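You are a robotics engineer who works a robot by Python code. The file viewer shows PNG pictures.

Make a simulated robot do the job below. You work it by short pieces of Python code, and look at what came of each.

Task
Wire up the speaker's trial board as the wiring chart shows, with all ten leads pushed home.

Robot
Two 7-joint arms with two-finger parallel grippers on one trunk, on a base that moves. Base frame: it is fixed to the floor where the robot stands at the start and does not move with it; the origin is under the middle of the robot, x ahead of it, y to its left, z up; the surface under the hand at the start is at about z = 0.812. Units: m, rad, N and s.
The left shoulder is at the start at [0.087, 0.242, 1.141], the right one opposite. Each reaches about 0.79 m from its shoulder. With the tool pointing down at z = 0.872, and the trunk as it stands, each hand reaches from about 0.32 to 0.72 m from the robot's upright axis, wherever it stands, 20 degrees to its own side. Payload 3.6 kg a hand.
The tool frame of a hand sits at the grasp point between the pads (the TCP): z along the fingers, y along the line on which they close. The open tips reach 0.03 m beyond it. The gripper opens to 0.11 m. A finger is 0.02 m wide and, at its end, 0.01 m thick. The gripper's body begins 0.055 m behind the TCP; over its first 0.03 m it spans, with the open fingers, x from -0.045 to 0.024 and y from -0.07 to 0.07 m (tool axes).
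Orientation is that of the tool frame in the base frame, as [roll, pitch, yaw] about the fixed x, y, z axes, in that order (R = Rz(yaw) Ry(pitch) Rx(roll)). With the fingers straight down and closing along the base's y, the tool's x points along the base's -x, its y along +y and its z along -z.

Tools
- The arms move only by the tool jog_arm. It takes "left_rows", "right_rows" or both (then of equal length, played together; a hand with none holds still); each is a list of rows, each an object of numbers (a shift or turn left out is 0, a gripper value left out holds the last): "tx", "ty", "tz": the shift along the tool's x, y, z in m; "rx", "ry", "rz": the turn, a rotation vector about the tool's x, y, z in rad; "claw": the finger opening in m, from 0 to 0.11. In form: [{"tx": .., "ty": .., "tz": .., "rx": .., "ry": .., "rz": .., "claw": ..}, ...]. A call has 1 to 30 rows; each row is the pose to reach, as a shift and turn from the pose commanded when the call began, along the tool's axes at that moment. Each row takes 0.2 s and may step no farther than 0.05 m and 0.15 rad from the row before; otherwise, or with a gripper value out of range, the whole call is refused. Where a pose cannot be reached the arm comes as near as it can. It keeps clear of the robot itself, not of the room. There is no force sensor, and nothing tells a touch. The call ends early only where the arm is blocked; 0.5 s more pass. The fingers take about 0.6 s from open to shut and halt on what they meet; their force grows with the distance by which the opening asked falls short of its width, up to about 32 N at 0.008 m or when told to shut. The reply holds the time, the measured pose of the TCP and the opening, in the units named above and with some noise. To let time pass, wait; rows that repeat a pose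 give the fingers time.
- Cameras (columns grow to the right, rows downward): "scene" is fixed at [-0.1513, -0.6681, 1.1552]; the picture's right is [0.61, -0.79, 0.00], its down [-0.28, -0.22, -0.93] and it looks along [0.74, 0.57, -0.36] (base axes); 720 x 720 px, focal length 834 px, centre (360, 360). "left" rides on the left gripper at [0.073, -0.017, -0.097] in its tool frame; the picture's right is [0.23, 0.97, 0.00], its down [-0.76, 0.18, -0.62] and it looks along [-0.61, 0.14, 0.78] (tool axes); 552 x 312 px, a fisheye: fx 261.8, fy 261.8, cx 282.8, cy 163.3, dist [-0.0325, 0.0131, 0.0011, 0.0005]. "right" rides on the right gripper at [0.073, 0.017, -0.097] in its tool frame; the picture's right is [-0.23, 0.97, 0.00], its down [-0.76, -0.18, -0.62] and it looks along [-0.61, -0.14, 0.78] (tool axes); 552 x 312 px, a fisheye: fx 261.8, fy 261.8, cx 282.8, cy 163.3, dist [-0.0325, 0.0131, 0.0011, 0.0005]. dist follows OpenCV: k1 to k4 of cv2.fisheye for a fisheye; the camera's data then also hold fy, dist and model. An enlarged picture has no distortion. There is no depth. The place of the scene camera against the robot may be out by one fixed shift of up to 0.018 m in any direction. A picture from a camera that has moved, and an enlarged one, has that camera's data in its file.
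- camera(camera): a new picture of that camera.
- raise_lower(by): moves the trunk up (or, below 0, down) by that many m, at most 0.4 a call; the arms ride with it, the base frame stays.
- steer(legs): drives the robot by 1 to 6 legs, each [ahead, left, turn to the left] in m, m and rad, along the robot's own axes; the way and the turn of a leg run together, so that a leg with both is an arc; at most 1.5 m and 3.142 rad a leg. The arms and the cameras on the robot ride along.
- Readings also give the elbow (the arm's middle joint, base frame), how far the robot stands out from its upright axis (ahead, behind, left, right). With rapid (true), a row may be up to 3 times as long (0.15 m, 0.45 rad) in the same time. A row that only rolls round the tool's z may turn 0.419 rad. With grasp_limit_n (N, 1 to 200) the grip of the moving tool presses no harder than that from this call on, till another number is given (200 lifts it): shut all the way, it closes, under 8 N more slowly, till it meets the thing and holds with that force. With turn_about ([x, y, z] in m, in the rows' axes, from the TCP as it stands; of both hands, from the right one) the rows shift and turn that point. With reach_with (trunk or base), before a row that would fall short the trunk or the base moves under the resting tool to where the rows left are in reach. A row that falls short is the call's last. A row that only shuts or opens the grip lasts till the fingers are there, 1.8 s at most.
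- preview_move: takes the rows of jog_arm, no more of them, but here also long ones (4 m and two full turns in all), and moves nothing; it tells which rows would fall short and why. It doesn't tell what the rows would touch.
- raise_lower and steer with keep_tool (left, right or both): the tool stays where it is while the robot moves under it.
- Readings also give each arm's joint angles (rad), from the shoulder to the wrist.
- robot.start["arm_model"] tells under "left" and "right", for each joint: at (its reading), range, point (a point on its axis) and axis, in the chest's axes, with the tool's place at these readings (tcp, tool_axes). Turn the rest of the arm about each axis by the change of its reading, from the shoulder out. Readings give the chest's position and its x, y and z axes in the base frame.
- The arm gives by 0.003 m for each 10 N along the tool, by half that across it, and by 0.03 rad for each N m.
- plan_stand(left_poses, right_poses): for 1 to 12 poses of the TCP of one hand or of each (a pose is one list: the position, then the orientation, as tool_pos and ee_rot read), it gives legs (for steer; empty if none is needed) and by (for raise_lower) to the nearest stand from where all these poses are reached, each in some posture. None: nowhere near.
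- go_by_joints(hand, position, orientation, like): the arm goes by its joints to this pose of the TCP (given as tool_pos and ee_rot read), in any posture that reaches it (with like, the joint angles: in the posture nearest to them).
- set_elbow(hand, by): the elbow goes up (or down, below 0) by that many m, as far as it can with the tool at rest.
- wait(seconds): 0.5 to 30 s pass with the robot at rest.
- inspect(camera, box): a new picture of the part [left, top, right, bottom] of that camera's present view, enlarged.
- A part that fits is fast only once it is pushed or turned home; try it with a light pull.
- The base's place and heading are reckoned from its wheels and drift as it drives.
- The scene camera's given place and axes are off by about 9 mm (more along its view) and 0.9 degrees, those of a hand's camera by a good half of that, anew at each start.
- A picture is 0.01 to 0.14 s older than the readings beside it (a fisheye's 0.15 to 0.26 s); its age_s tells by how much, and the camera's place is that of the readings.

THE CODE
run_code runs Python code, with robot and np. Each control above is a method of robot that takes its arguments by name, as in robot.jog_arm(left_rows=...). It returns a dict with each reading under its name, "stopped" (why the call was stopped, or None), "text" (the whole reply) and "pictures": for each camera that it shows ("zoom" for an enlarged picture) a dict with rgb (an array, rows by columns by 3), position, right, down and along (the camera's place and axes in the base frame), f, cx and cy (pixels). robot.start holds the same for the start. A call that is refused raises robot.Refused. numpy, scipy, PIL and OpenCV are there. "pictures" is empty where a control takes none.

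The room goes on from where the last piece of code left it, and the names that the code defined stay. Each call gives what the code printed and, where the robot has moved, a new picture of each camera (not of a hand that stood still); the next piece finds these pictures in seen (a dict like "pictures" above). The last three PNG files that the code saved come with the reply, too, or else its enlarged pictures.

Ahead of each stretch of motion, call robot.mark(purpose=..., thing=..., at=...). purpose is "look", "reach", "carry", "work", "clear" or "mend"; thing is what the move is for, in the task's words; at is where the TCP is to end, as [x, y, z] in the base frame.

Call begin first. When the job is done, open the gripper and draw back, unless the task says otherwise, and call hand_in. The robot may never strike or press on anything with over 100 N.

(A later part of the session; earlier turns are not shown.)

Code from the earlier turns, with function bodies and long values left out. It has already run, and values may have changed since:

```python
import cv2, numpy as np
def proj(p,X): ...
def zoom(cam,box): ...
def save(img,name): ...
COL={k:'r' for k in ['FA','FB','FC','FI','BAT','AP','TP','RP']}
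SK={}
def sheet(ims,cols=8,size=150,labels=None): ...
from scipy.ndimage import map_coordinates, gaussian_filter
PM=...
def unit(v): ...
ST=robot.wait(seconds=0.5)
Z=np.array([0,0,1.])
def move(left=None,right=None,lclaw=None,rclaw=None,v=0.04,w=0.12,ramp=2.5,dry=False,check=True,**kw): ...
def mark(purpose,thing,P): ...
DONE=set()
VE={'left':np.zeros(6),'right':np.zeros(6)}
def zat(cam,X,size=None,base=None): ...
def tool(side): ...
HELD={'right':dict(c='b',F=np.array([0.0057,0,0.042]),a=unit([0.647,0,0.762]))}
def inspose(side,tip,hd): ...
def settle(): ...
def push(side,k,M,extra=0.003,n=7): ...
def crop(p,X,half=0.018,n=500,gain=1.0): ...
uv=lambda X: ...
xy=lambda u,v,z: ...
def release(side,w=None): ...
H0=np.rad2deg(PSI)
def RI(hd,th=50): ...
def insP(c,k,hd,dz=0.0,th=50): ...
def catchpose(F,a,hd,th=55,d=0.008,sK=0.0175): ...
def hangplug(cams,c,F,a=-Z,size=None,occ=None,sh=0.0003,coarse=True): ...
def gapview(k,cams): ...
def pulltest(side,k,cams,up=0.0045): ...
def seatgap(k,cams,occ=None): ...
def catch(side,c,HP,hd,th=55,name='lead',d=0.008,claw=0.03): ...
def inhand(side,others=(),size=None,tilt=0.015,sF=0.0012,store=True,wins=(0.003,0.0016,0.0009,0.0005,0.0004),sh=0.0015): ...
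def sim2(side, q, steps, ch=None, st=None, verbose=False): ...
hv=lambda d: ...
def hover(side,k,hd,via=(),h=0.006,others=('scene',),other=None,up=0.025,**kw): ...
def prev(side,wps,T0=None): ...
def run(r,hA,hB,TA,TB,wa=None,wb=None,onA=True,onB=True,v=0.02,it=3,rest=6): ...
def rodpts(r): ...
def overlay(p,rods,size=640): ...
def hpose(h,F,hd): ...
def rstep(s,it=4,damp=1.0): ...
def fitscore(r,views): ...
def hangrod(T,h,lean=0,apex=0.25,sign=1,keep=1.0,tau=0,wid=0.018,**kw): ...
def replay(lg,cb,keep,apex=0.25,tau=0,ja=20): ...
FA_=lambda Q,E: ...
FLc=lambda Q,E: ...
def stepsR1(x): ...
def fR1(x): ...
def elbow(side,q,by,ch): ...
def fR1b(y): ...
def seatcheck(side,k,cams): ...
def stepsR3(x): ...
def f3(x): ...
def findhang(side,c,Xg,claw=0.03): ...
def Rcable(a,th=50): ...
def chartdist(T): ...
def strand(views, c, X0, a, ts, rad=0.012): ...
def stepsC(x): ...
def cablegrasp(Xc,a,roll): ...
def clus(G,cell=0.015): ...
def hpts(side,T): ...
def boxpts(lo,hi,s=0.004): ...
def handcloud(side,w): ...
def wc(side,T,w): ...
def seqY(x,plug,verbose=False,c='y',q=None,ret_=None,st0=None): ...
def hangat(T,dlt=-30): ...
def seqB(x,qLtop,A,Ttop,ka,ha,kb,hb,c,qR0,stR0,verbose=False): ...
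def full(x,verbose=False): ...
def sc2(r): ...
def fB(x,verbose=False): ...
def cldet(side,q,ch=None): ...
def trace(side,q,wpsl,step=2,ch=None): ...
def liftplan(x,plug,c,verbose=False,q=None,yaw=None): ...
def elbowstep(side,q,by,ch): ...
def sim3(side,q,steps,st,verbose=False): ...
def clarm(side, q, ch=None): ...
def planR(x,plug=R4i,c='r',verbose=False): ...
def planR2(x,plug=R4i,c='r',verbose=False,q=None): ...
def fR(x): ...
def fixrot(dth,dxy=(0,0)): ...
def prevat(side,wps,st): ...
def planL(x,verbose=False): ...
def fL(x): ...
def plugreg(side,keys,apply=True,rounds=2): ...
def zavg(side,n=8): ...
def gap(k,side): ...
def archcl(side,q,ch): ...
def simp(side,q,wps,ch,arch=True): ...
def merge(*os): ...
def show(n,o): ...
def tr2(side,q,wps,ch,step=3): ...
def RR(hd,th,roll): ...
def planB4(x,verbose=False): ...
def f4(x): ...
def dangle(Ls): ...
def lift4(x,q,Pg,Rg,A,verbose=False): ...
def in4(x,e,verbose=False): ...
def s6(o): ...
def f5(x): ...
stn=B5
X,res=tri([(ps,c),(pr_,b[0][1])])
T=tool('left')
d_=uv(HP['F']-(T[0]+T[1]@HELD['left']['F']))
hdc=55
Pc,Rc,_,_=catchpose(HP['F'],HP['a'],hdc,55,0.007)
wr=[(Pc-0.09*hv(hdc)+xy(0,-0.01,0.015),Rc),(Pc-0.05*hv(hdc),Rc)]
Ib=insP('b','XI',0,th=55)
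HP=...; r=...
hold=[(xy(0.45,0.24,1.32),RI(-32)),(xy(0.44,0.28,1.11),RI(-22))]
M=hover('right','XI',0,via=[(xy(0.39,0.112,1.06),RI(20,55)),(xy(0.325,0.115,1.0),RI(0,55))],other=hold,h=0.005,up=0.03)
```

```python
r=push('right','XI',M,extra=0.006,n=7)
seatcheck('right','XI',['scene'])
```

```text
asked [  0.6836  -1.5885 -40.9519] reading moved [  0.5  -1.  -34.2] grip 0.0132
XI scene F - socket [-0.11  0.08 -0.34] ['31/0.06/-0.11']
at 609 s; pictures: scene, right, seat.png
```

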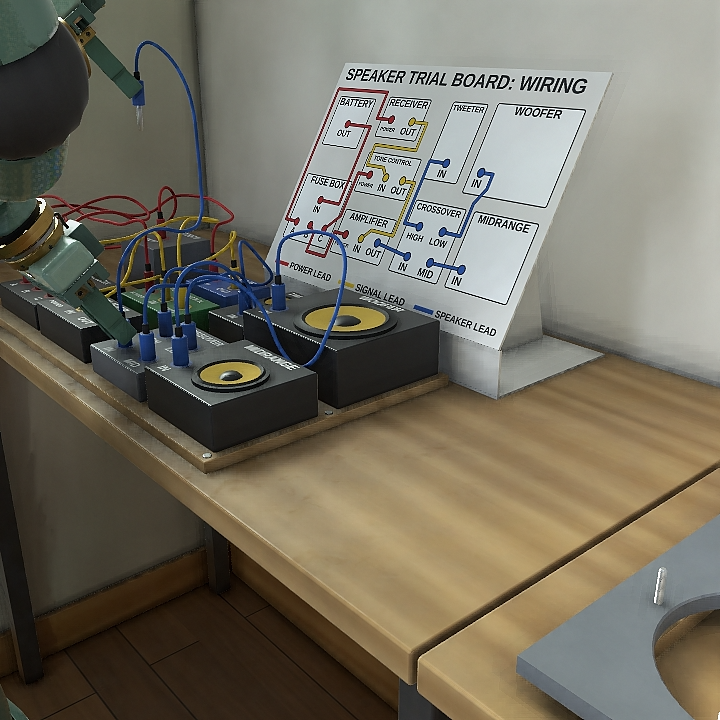

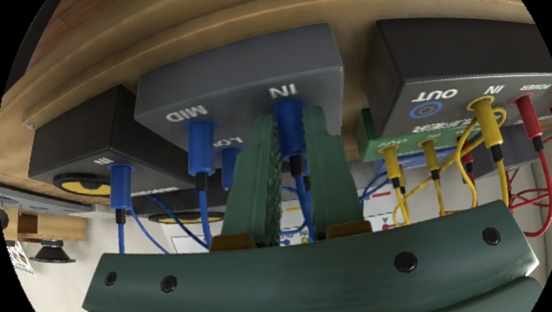

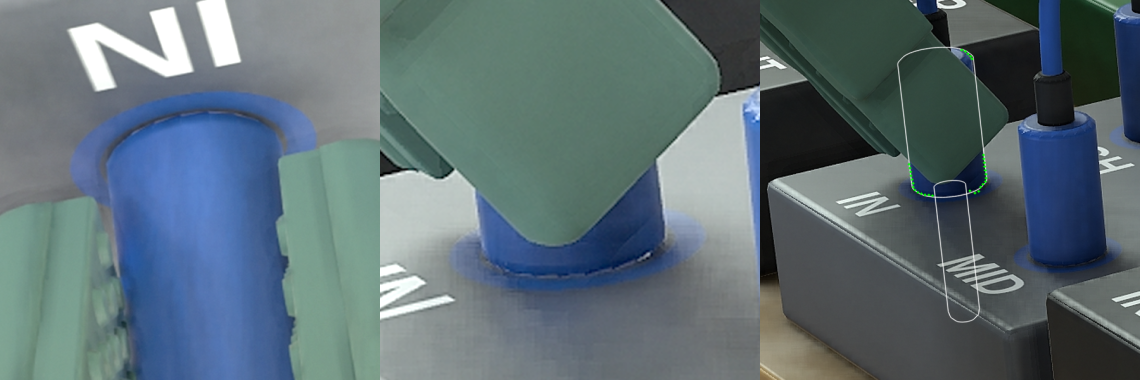

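```python
pulltest('right','XI',['right','scene'],up=0.0063); print(gap('XI','right')[0])
```

```text
reading moved [ 0.5 -0.3  0.3]
[ 0.03 -0.02 -0.29]
at 610 s; pictures: scene, seat.png
```

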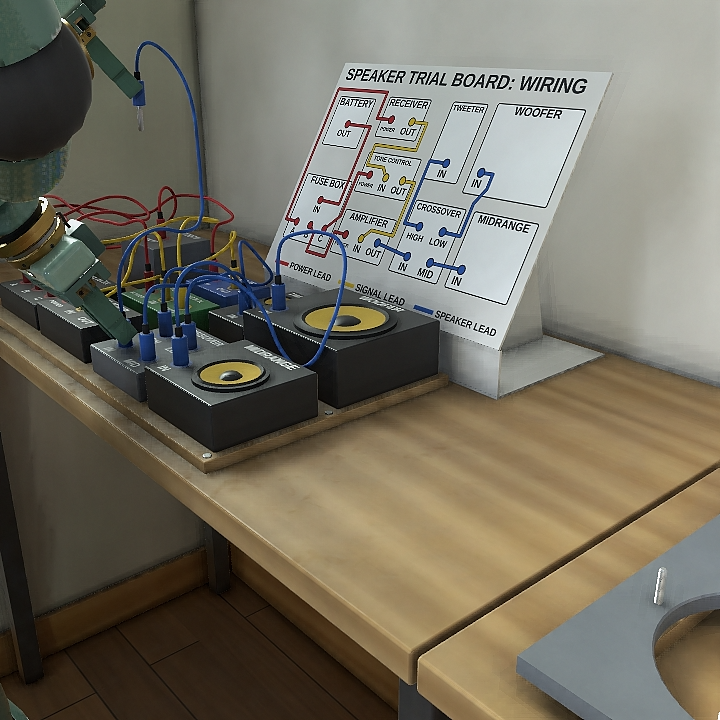

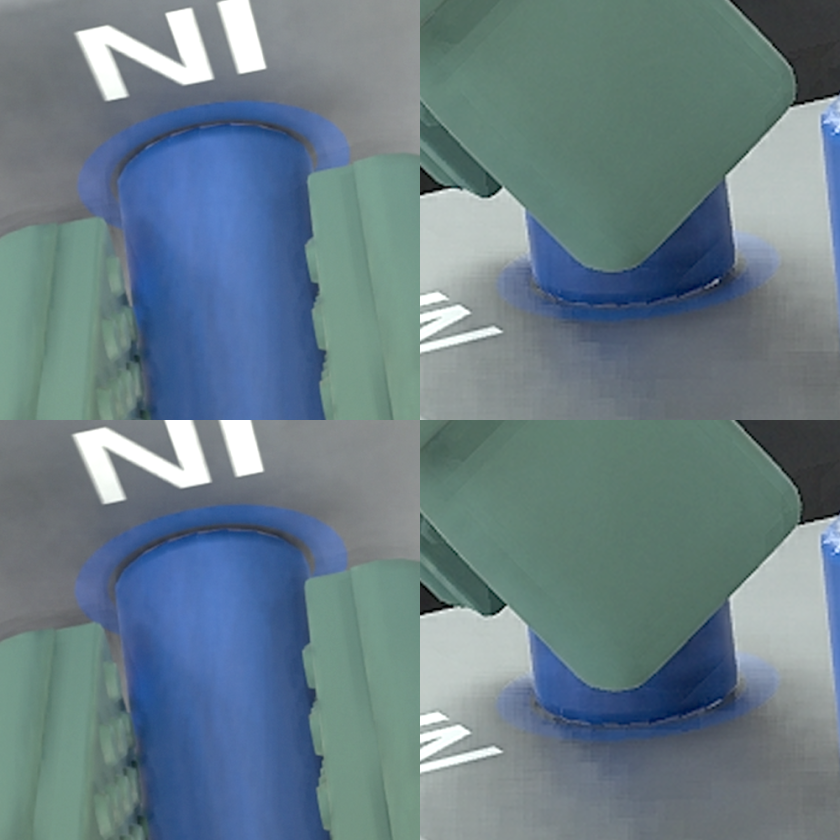

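```python
DONE.add('XI'); T=tool('right')
wr=[(T[0]-0.04*T[1][:,2],T[1]),(xy(0.295,0.10,0.985),RI(4,55)),(xy(0.31,-0.02,1.07),RI(25,57)),(xy(0.35,-0.15,1.10),RI(50,60))]
wl=[(xy(0.41,0.265,1.10),RI(-18)),(xy(0.35,0.215,1.05),RI(-7))]
a=sim2('right',ST['right_joint angles'],[('go',wr)],st=stn,verbose=True); b=sim2('left',ST['left_joint angles'],[('go',wl)],st=stn,verbose=True)
print(prev('right',wr))
```

```text
go     err 0.0000 mg 0.10 cl 9.000 q2 1.16 [ 0.56  1.16 -1.05  2.39  1.12 -1.23  0.79] tcp [ 0.35 -0.15  1.1 ] elb [ 0.18 -0.49  1.29]
  go     err 0.0000 mg 0.30 cl 0.130 q2 0.86 [ 0.21  0.7  -0.83  2.22  0.55 -1.49  1.24] tcp [0.35  0.215 1.05 ] elb [0.04 0.44 1.17]
every row is in reach
at 610 s; pictures: scene
```

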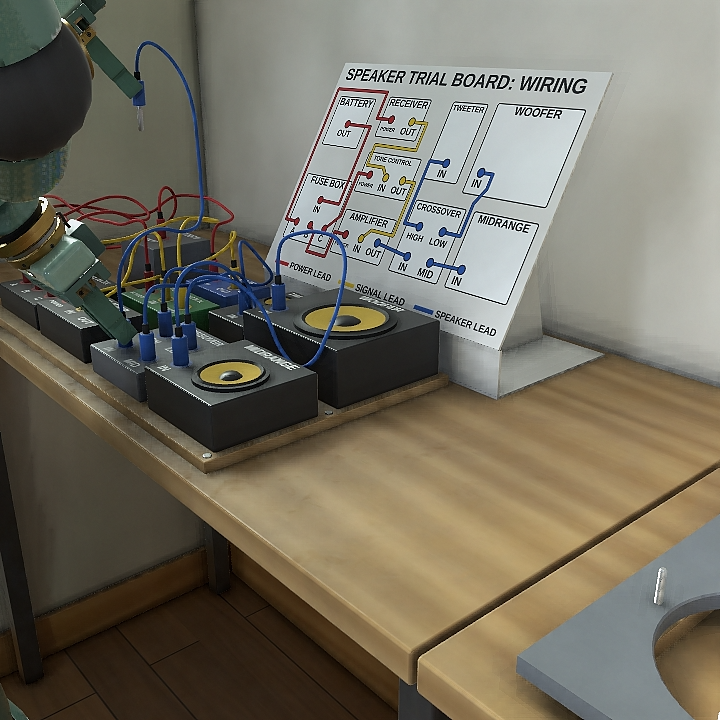

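```python
wr[2]=(xy(0.325,-0.02,1.055),RI(25,57)); wr[3]=(xy(0.39,-0.17,1.08),RI(50,60))
a=sim2('right',ST['right_joint angles'],[('go',wr)],st=stn,verbose=True)
mark('clear','blue lead, crossover end',wr[-1][0]); release('right'); VE['right']*=0; VE['left']*=0
mark('carry','blue lead, amplifier end',wl[-1][0])
r=move(left=wl,right=wr,rclaw=([0,0.35,0.8,1],[0.024,0.024,0.05,0.05]),v=0.035,ramp=(2.5,3))
Ph,Rh=inspose('left',SK['AO']+[0,0,0.005],H0-4); print(prev('left',[(Ph+[0,0,0.07],Rh),(Ph-[0,0,0.042],Rh)]))
```

```text
go     err 0.0001 mg 0.20 cl 9.000 q2 1.17 [ 0.65  1.17 -1.12  2.21  1.17 -1.08  0.61] tcp [ 0.39 -0.17  1.08] elb [ 0.19 -0.49  1.3 ]
right grip 0.0244
left P [0.3866 0.1381 1.0507] z [ 0.6094 -0.2042 -0.7661] grip 0.0134 q [0.202, 0.688, -0.824, 2.222, 0.546, -1.499, 1.241] elb [0.1176, 0.4354, 1.1652]
   err mm [ 0.1111 -0.968   0.7237] rot mrad [-0.4013  0.2007  4.8976]
right P [ 0.3473 -0.247   1.0801] z [ 0.3978  0.3088 -0.864 ] grip 0.0493 q [0.634, 1.169, -1.108, 2.222, 1.159, -1.084, 0.614] elb [0.0855, -0.5049, 1.2986]
   err mm [ 0.1657 -1.0351  0.0595] rot mrad [-1.4924 -6.4054  1.8119]
every row is in reach
at 614 s; pictures: scene, right, left
```

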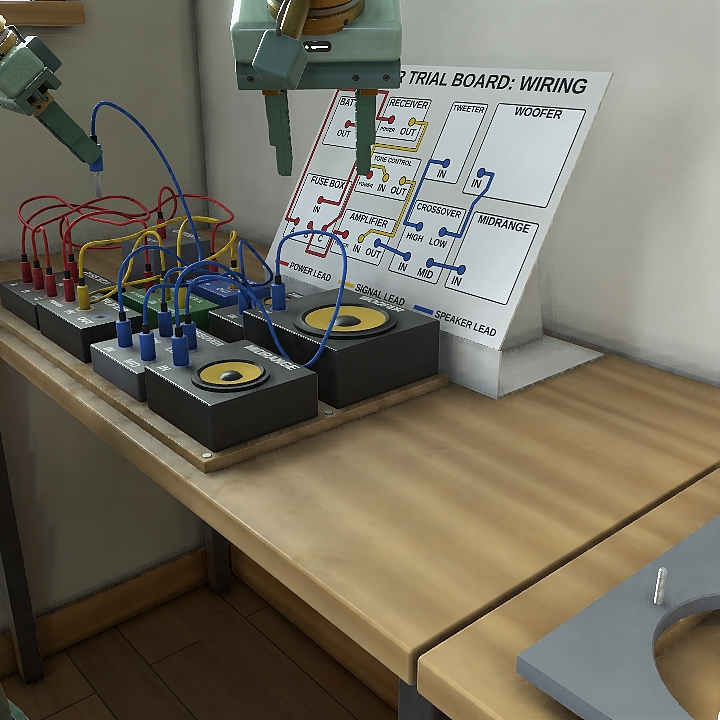

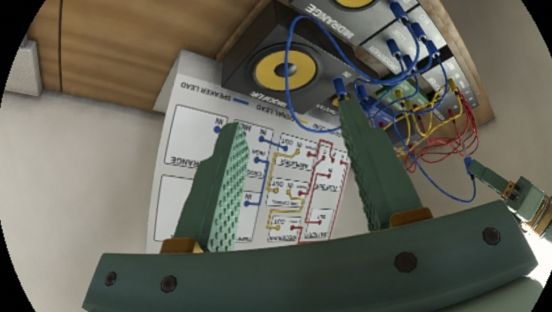

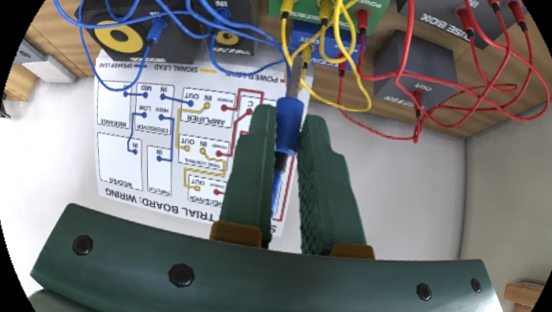

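```python
M=hover('left','AO',-4,via=[(Ph+xy(0.002,0.003,0.075),Rh)],h=0.005,up=0.028,v=0.028)
```

```text
go     err 0.0000 mg 0.29 cl 0.178 q2 0.69 [ 0.1   0.57 -0.96  1.87  0.13 -1.15  1.3 ] tcp [0.328 0.193 0.926] elb [0.01 0.41 1.14]
left P [0.3609 0.1219 0.9247] z [ 0.6174 -0.1729 -0.7674] grip 0.0134 q [0.091, 0.565, -0.956, 1.864, 0.12, -1.143, 1.295] elb [0.085, 0.4024, 1.1384]
   err mm [-0.0363  0.0186 -1.2106] rot mrad [ 0.3242 -1.3054  1.4474]
loc ['AO'] [ 0.8 -0.1  1.1 -0.2 -0.8  0. ] res [0.01]
left ring q 0.90 off [-0.08 -0.01  0.  ]
scene ring q 0.95 off [ 0.06 -0.05  0.  ]
along the ray: 1.0 mm [79, 84, 84, 97, 102, 106, 118, 129, 163, 185, 245, 496, 657, 628, 333, 218, 184, 142, 128, 124, 121]
tip - socket mm [ 1.51 -0.67  4.04] axis [-0.0113  0.03   -0.9995] in tool [0.0077 0.0002 0.042 ] [0.6562 0.025  0.7542] was [0.0077 0.0006 0.0414] ['80/0.05/-0.01', '111/0.04/-0.06'] [ 0.01 -0.    0.01]
at 617 s; pictures: scene, left, meas.png
```

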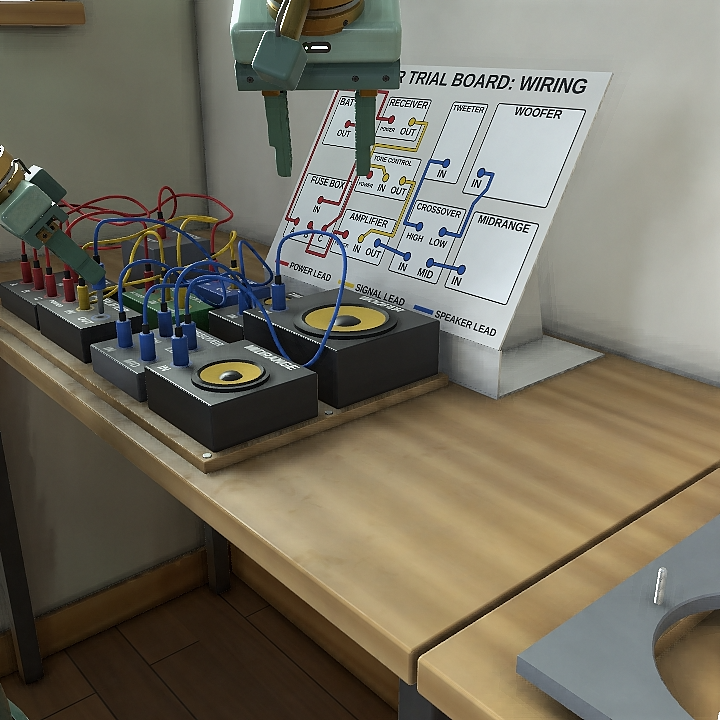

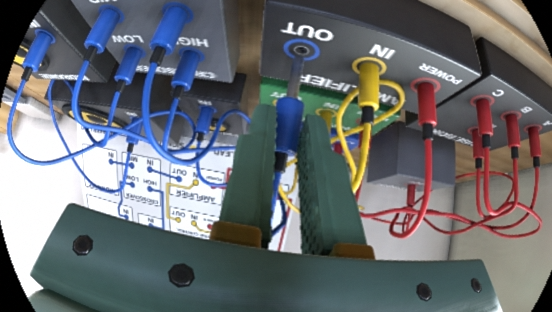

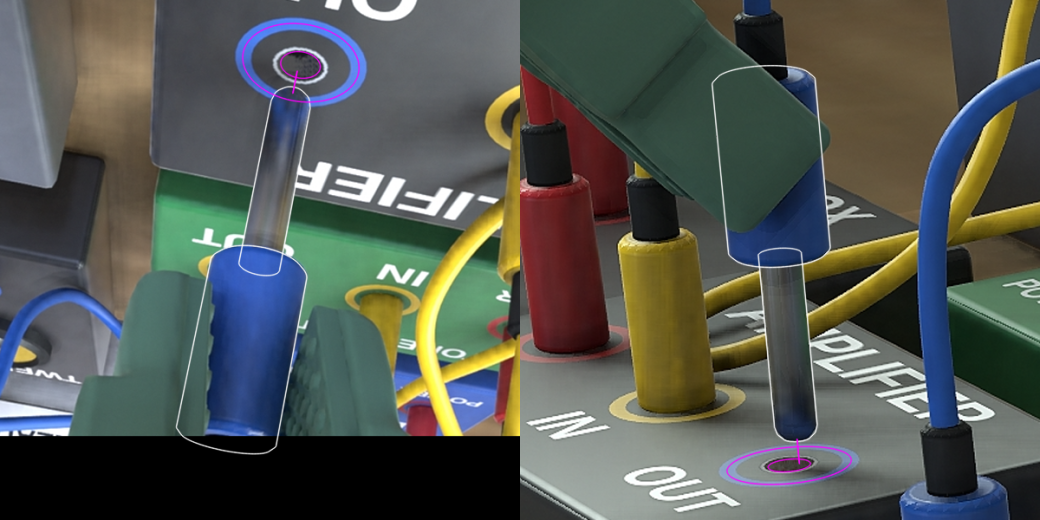

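```python
r=push('left','AO',M,extra=0.006,n=7)
seatcheck('left','AO',['scene'])
```

```text
asked [ -2.2677   2.6801 -40.4388] reading moved [ -4.7   2.  -35.4] grip 0.0134
AO scene F - socket [ 0.13 -0.08 -0.14] ['44/0.05/-0.06']
at 620 s; pictures: scene, left, seat.png
```

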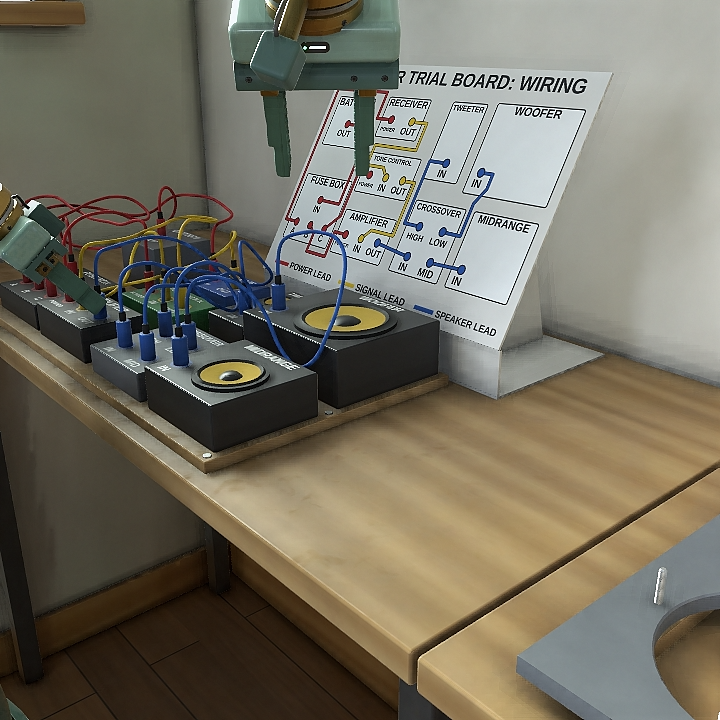

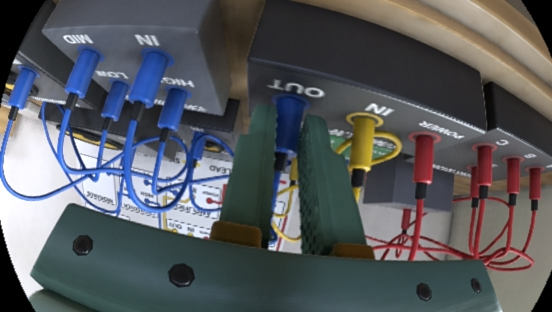

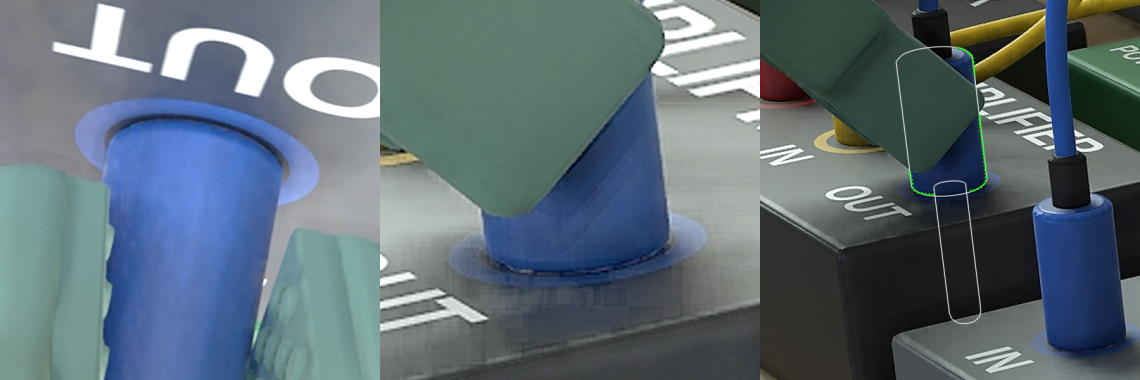

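```python
pulltest('left','AO',['left','scene'],up=0.0063); print(gap('AO','left')[0])
```

```text
reading moved [0.4 0.  0.3]
[ 0.18 -0.12 -0.07]
at 620 s; pictures: scene, seat.png
```

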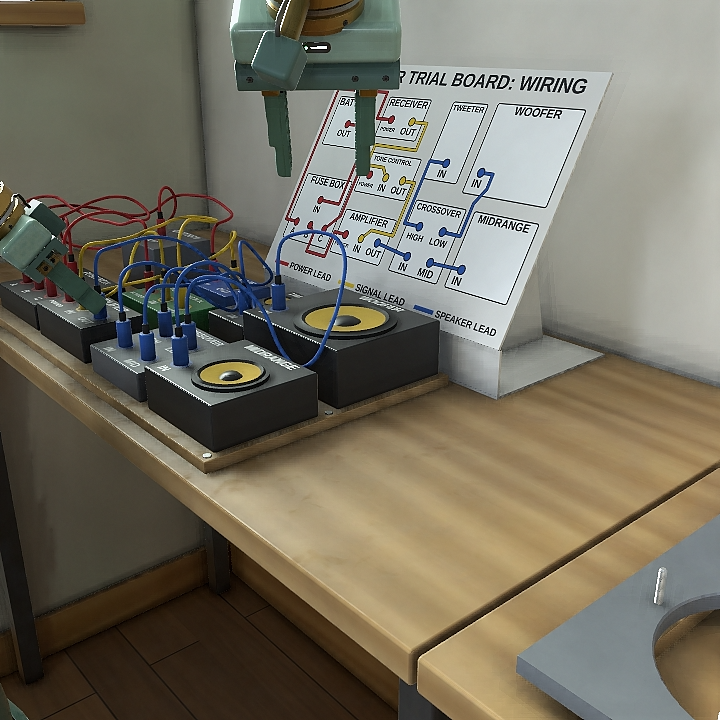

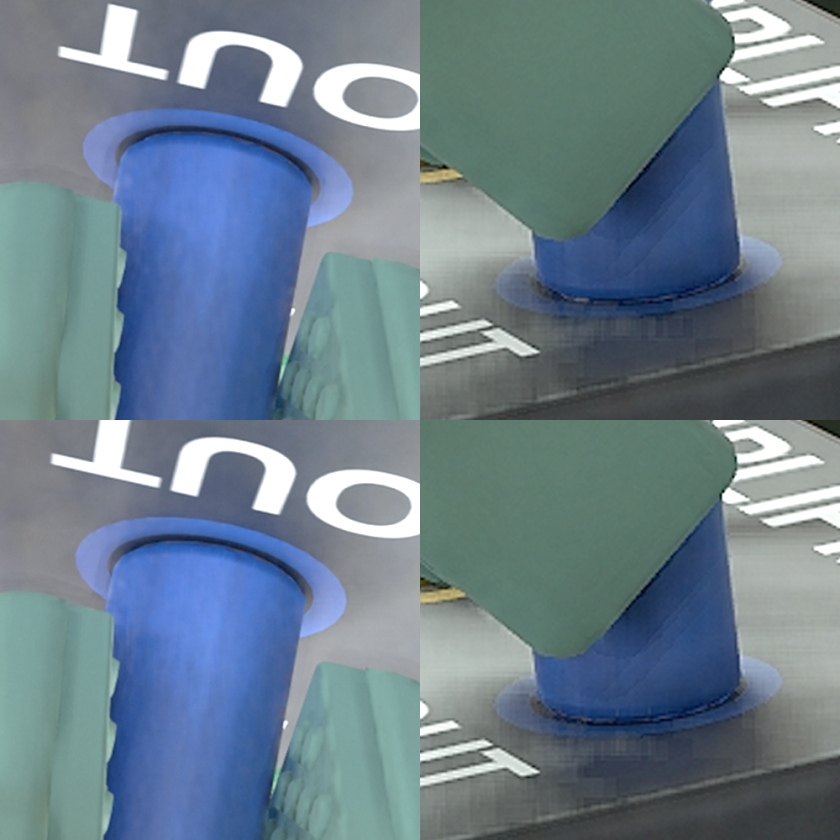

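```python
DONE.add('AO'); T=tool('left')
wl=[(T[0]-0.045*T[1][:,2],T[1]),(xy(0.30,0.20,0.99),T[1]),(xy(0.33,0.30,1.085),RI(-8,56))]
b=sim2('left',ST['left_joint angles'],[('go',wl)],st=stn,verbose=True); t=prev('left',wl); print(t)
if t.startswith('every'):
    mark('clear','blue lead, amplifier end',wl[-1][0]); release('left'); VE['left']*=0
    r=move(left=wl,lclaw=([0,0.45,0.9,1],[0.024,0.024,0.05,0.05]),v=0.035,ramp=(2.5,3)); settle()
print(len(DONE),sorted(DONE))
```

```text
go     err 0.0000 mg 0.19 cl 0.108 q2 1.02 [ 0.21  1.02 -0.68  2.32  0.89 -1.42  1.17] tcp [0.33  0.3   1.085] elb [0.02 0.51 1.24]
every row is in reach
left grip 0.0244
left P [0.3857 0.2259 1.0853] z [ 0.5304 -0.1882 -0.8266] grip 0.0499 q [0.213, 1.025, -0.688, 2.321, 0.876, -1.408, 1.176] elb [0.1114, 0.5127, 1.2411]
   err mm [ 1.4291 -0.462   0.3265] rot mrad [-1.0112 -4.2183  3.4644]
20 ['AI', 'AO', 'AP', 'BAT', 'FA', 'FB', 'FC', 'FI', 'MI', 'RO', 'RP', 'TI', 'TO', 'TP', 'TW', 'WO', 'XH', 'XI', 'XL', 'XM']
at 624 s; pictures: scene, left
```

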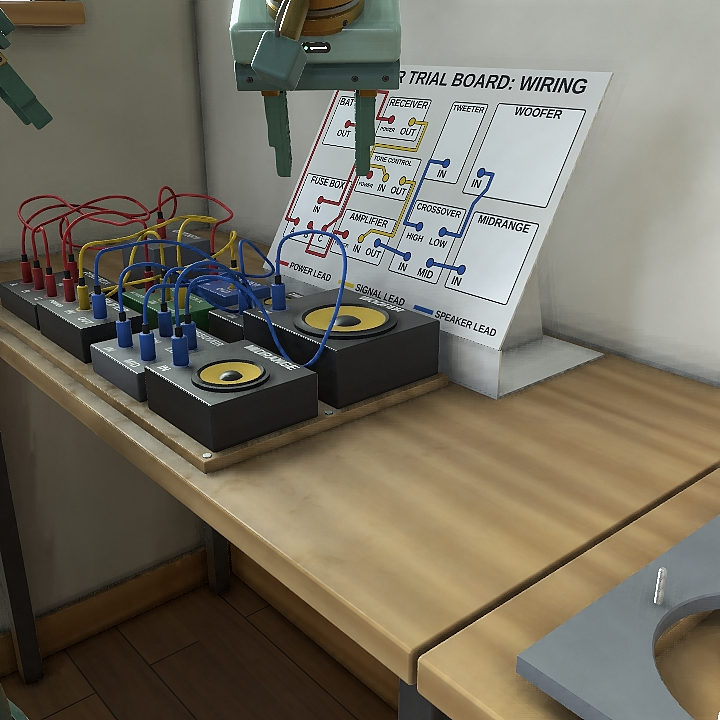

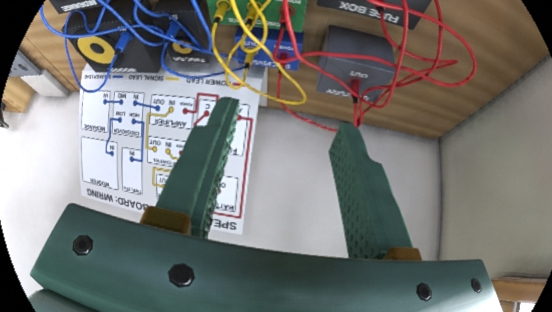

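```python
keys=['FA','FB','FC','FI','BAT','AP','AI','AO','TP','TI','TO','RP','RO','XI','XM','XH','XL','MI','WO','TW']; ims=[]
for k in keys:
    try: im=seatgap(k,['scene'])[0].copy()
    except Exception as e: print(k,e); im=zat('scene',SK[k]+[0,0,0.015])['rgb'].copy()
    im=np.ascontiguousarray(im); cv2.putText(im,k,(10,60),0,2,(255,255,0),4); ims.append(im)
save(sheet(ims[:10],5,390),'all1.png'); save(sheet(ims[10:],5,390),'all2.png')
```

```text
FA scene F - socket [ 0.05 -0.03 -0.3 ] ['78/0.03/-0.14']
FB scene F - socket [ 0.14 -0.08 -0.22] ['79/0.05/-0.08']
FC scene F - socket [ 0.13 -0.08 -0.15] ['79/0.04/-0.07']
FI scene F - socket [ 0.09 -0.06  0.01] ['37/0.06/-0.03']
BAT scene F - socket [ 0.03 -0.02 -0.05] ['53/0.02/-0.14']
AP scene F - socket [ 0.02 -0.01 -0.3 ] ['68/0.03/-0.09']
AI scene F - socket [ 0.05 -0.03 -0.17] ['72/0.03/-0.07']
AO scene F - socket [ 0.2  -0.13 -0.12] ['88/0.04/-0.06']
TP scene F - socket [ 0.07 -0.05 -0.23] ['54/0.03/-0.09']
TI scene F - socket [ 0.13 -0.1  -0.07] ['45/0.05/-0.12']
TO scene F - socket [ 0.1  -0.08  0.33] ['12/0.11/0.07']
RP scene F - socket [ 0.05 -0.05 -0.25] ['26/0.04/-0.10']
RO scene F - socket [ 0.01 -0.   -0.11] ['28/0.07/-0.16']
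XI scene F - socket [ 0.06 -0.04 -0.32] ['87/0.06/-0.03']
XM scene F - socket [ 0.21 -0.15 -0.15] ['87/0.05/-0.10']
XH scene F - socket [ 0.15 -0.11 -0.24] ['86/0.04/-0.06']
XL scene F - socket [ 0.05 -0.04 -0.15] ['60/0.03/-0.06']
MI scene F - socket [ 0.2  -0.16 -0.35] ['87/0.04/-0.06']
WO scene F - socket [ 0.09 -0.09 -0.07] ['86/0.05/-0.12']
TW scene F - socket [ 0.01 -0.   -0.12] ['63/0.13/-0.08']
at 624 s; pictures: all1.png, all2.png
```

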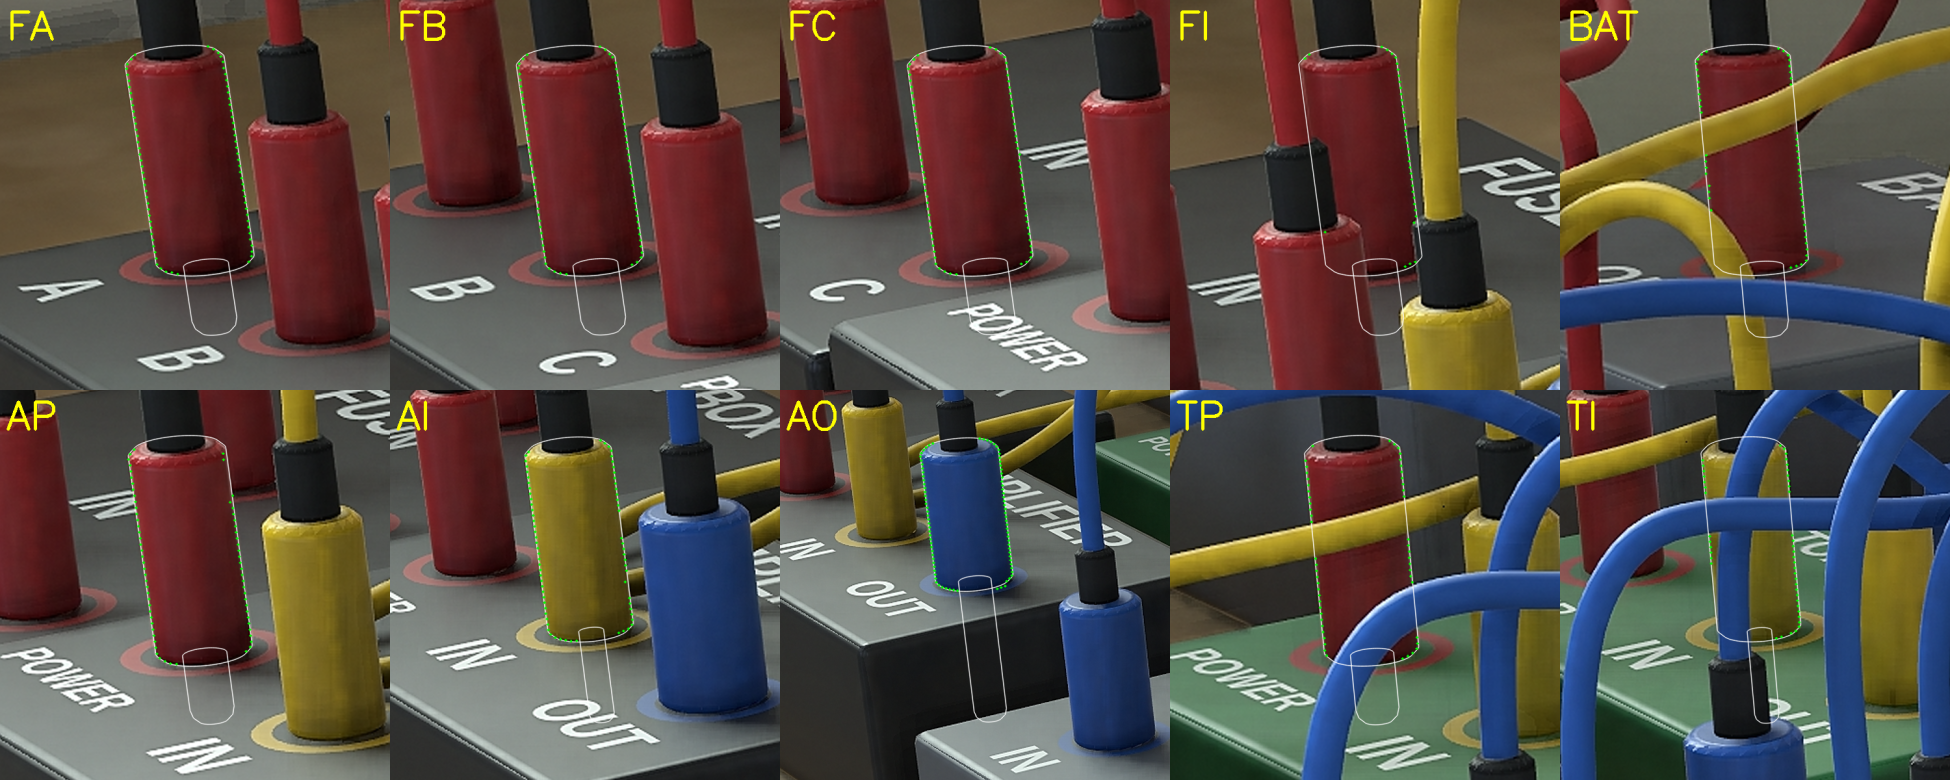

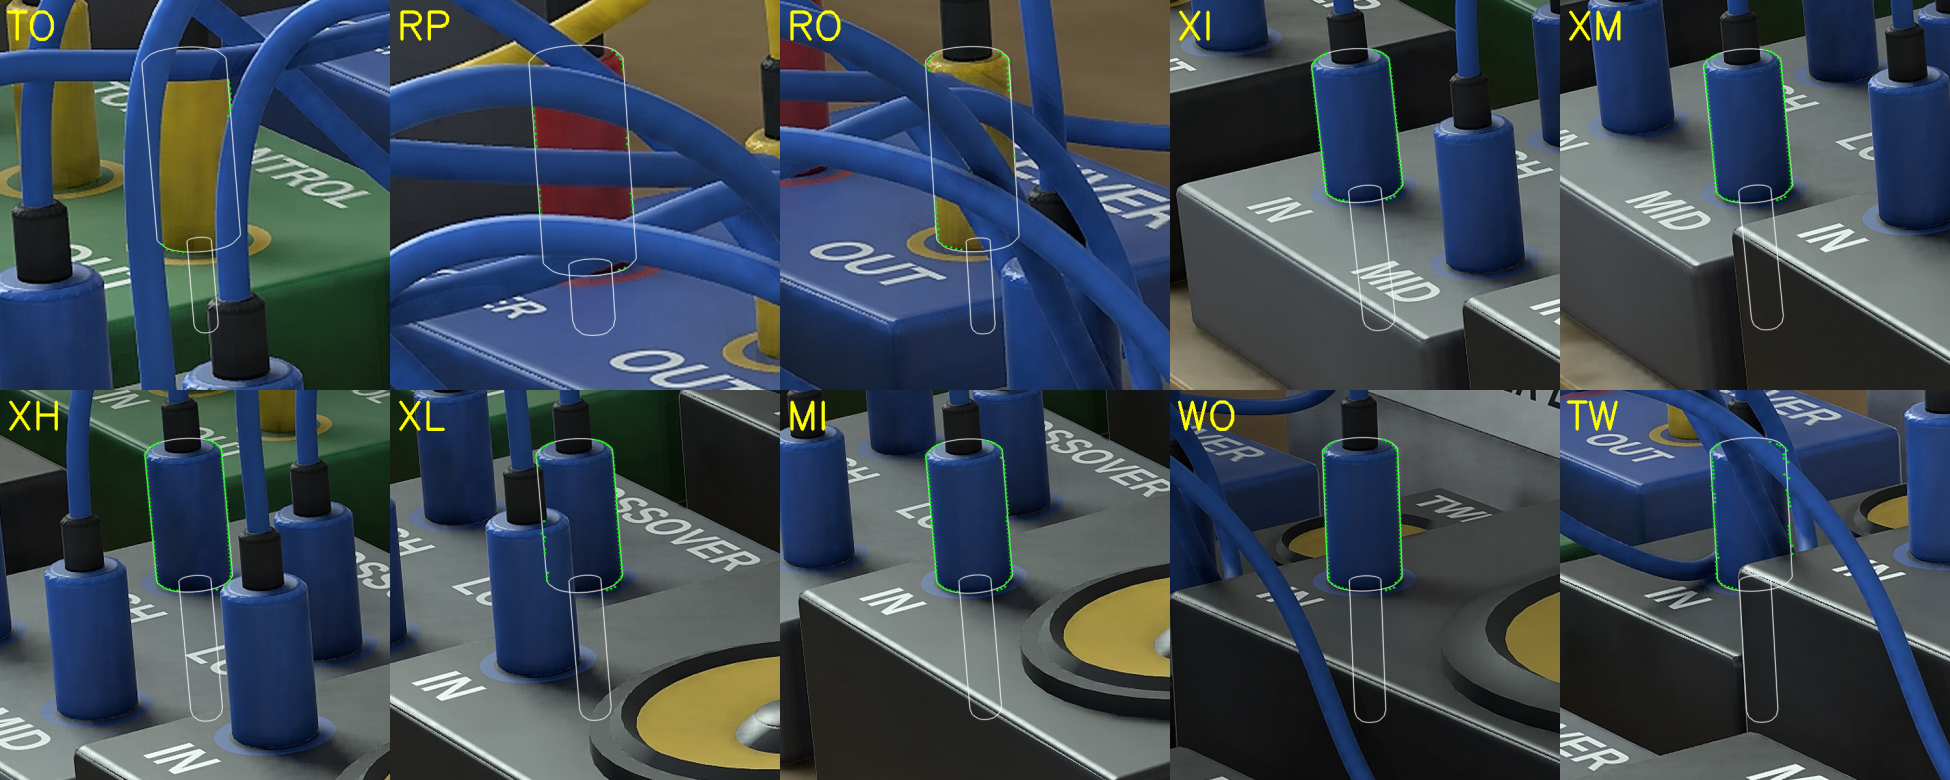

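```python
v=gapview('TO',['scene','left','right'])+gapview('TI',['scene','left','right']); save(sheet(v,3,560),'seat.png')
save(zoom('left',[60,60,270,250])['rgb'][::-1,::-1].copy(),'chart.png')
```

```text
at 624 s; pictures: seat.png, chart.png
```

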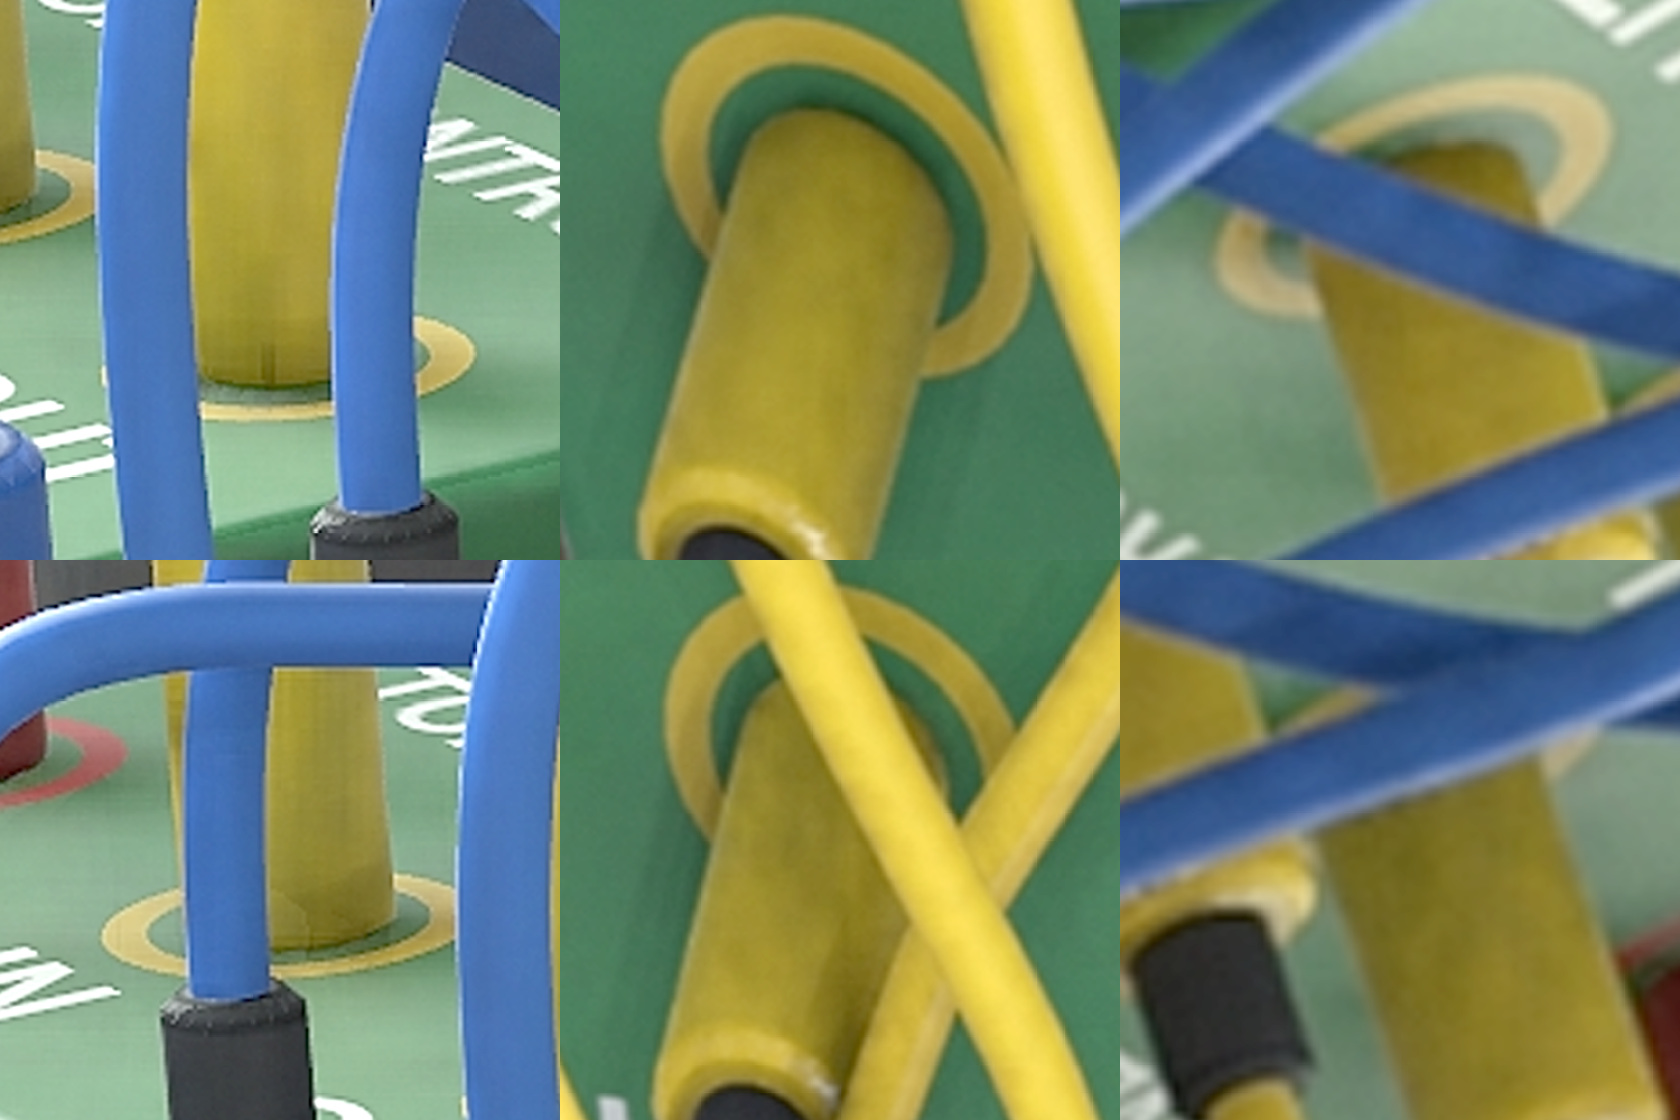

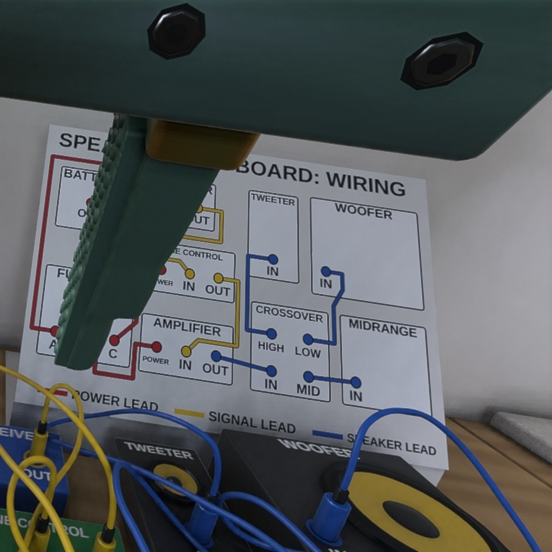

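```python
def foot(k,offs):
    zs=[zat('scene',SK[k]+[0,0,0.012]) for _ in range(3)]; z=zs[0]; im=np.mean([x['rgb'].astype(float) for x in zs],0)
    d=unit((z['position']-SK[k])*[1,1,0]); e=np.cross(Z,d); out=[]
    ts=np.arange(-0.002,0.004,0.00005)
    for o_ in offs:
        r=PM[COL[k]]['r']; P0=SK[k]+o_*e+np.sqrt(r*r-o_*o_)*d; px=proj(z,P0+ts[:,None]*(-Z)); prof=np.stack([map_coordinates(im[...,c],[px[:,1]-0.5,px[:,0]-0.5],order=1) for c in range(3)],1); out.append(prof)
    return ts,np.mean(out,0)
for k,offs in (('TO',[-0.001,0,0.001]),('TI',[0.0008,0.0013]),('AI',[-0.001,0,0.001])):
    ts,p=foot(k,offs); y=p[:,0]-p[:,2]; print(k,' '.join('%d'%v for v in y[::2]))
    g=np.gradient(gaussian_filter(y,2)); i=[j for j in range(2,len(g)-2) if abs(g[j])>0.25*np.abs(g).max() and abs(g[j])==np.abs(g[max(0,j-5):j+6]).max()]; print('   edges mm',[(round(ts[j]*1000,2),int(np.sign(g[j]))) for j in i])
```

```text
TO 62 61 60 59 58 58 57 57 56 55 54 51 46 40 31 24 19 14 11 8 6 6 7 10 16 26 39 51 63 72 77 77 71 61 46 31 19 9 3 0 0 0 0 0 0 0 0 0 0 0 0 0 0 0 -1 -1 -1 -1 -1 -1
   edges mm [(np.float64(-0.65), -1), (np.float64(0.65), 1), (np.float64(1.45), -1)]
TI 56 56 56 55 55 55 55 55 55 55 55 55 54 54 51 47 42 35 29 23 19 16 15 19 25 35 48 59 70 78 79 78 69 58 44 29 19 10 6 4 4 4 4 4 4 3 3 3 2 2 2 2 2 2 2 2 1 1 1 1
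   edges mm [(np.float64(-0.3), -1), (np.float64(0.6), 1), (np.float64(1.4), -1)]
AI 55 54 54 54 53 54 54 54 55 55 56 56 56 55 52 46 35 25 21 18 14 10 10 11 16 23 33 43 51 58 61 61 55 47 35 24 15 9 6 5 5 5 5 5 5 5 5 5 4 4 4 4 4 4 4 4 4 4 4 4
   edges mm [(np.float64(-0.4), -1), (np.float64(0.65), 1), (np.float64(1.4), -1)]
at 624 s; pictures: 3004_zoom.png, 3006_zoom.png, 3008_zoom.png
```

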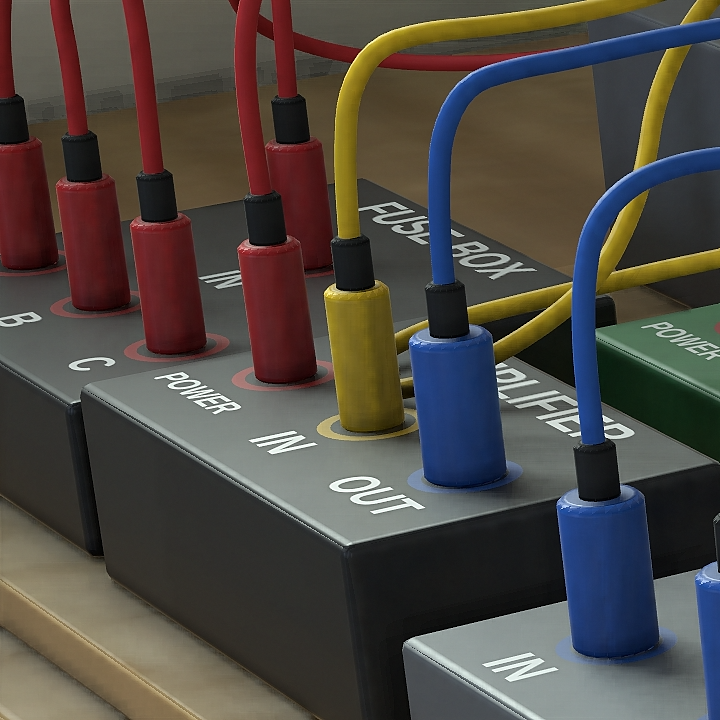

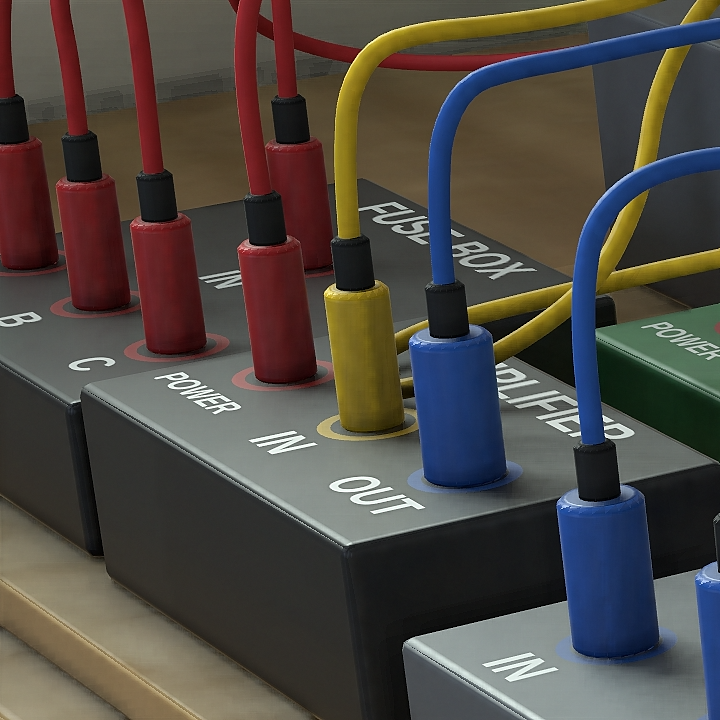

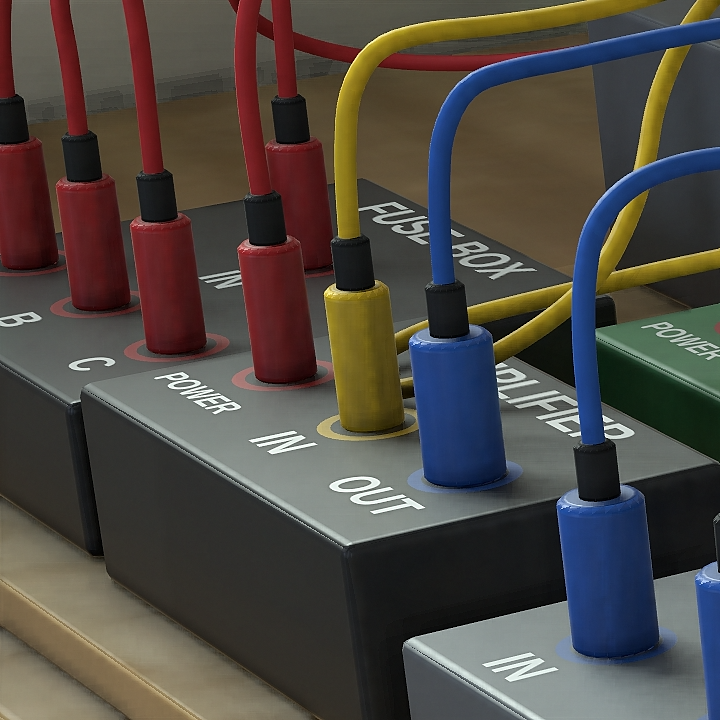

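```python
rows=[]
for k in ['FA','FB','FC','AP','TP','FI','BAT','RP','XI','XM','XH','XL','MI','WO','AO','TW']:
    z=zat('scene',SK[k]+[0,0,0.012]); im=np.ascontiguousarray(crop(z,SK[k]+[0,0,0.002],0.012,gain=1.5)); im=cv2.resize(im,(480,480),interpolation=cv2.INTER_CUBIC)[130:370]; im=np.ascontiguousarray(im); cv2.putText(im,k,(8,32),0,1.1,(255,255,0),2); rows.append(im)
save(np.vstack([np.hstack(rows[i:i+4]) for i in range(0,16,4)]),'feet.png')
```

```text
at 624 s; pictures: feet.png
```

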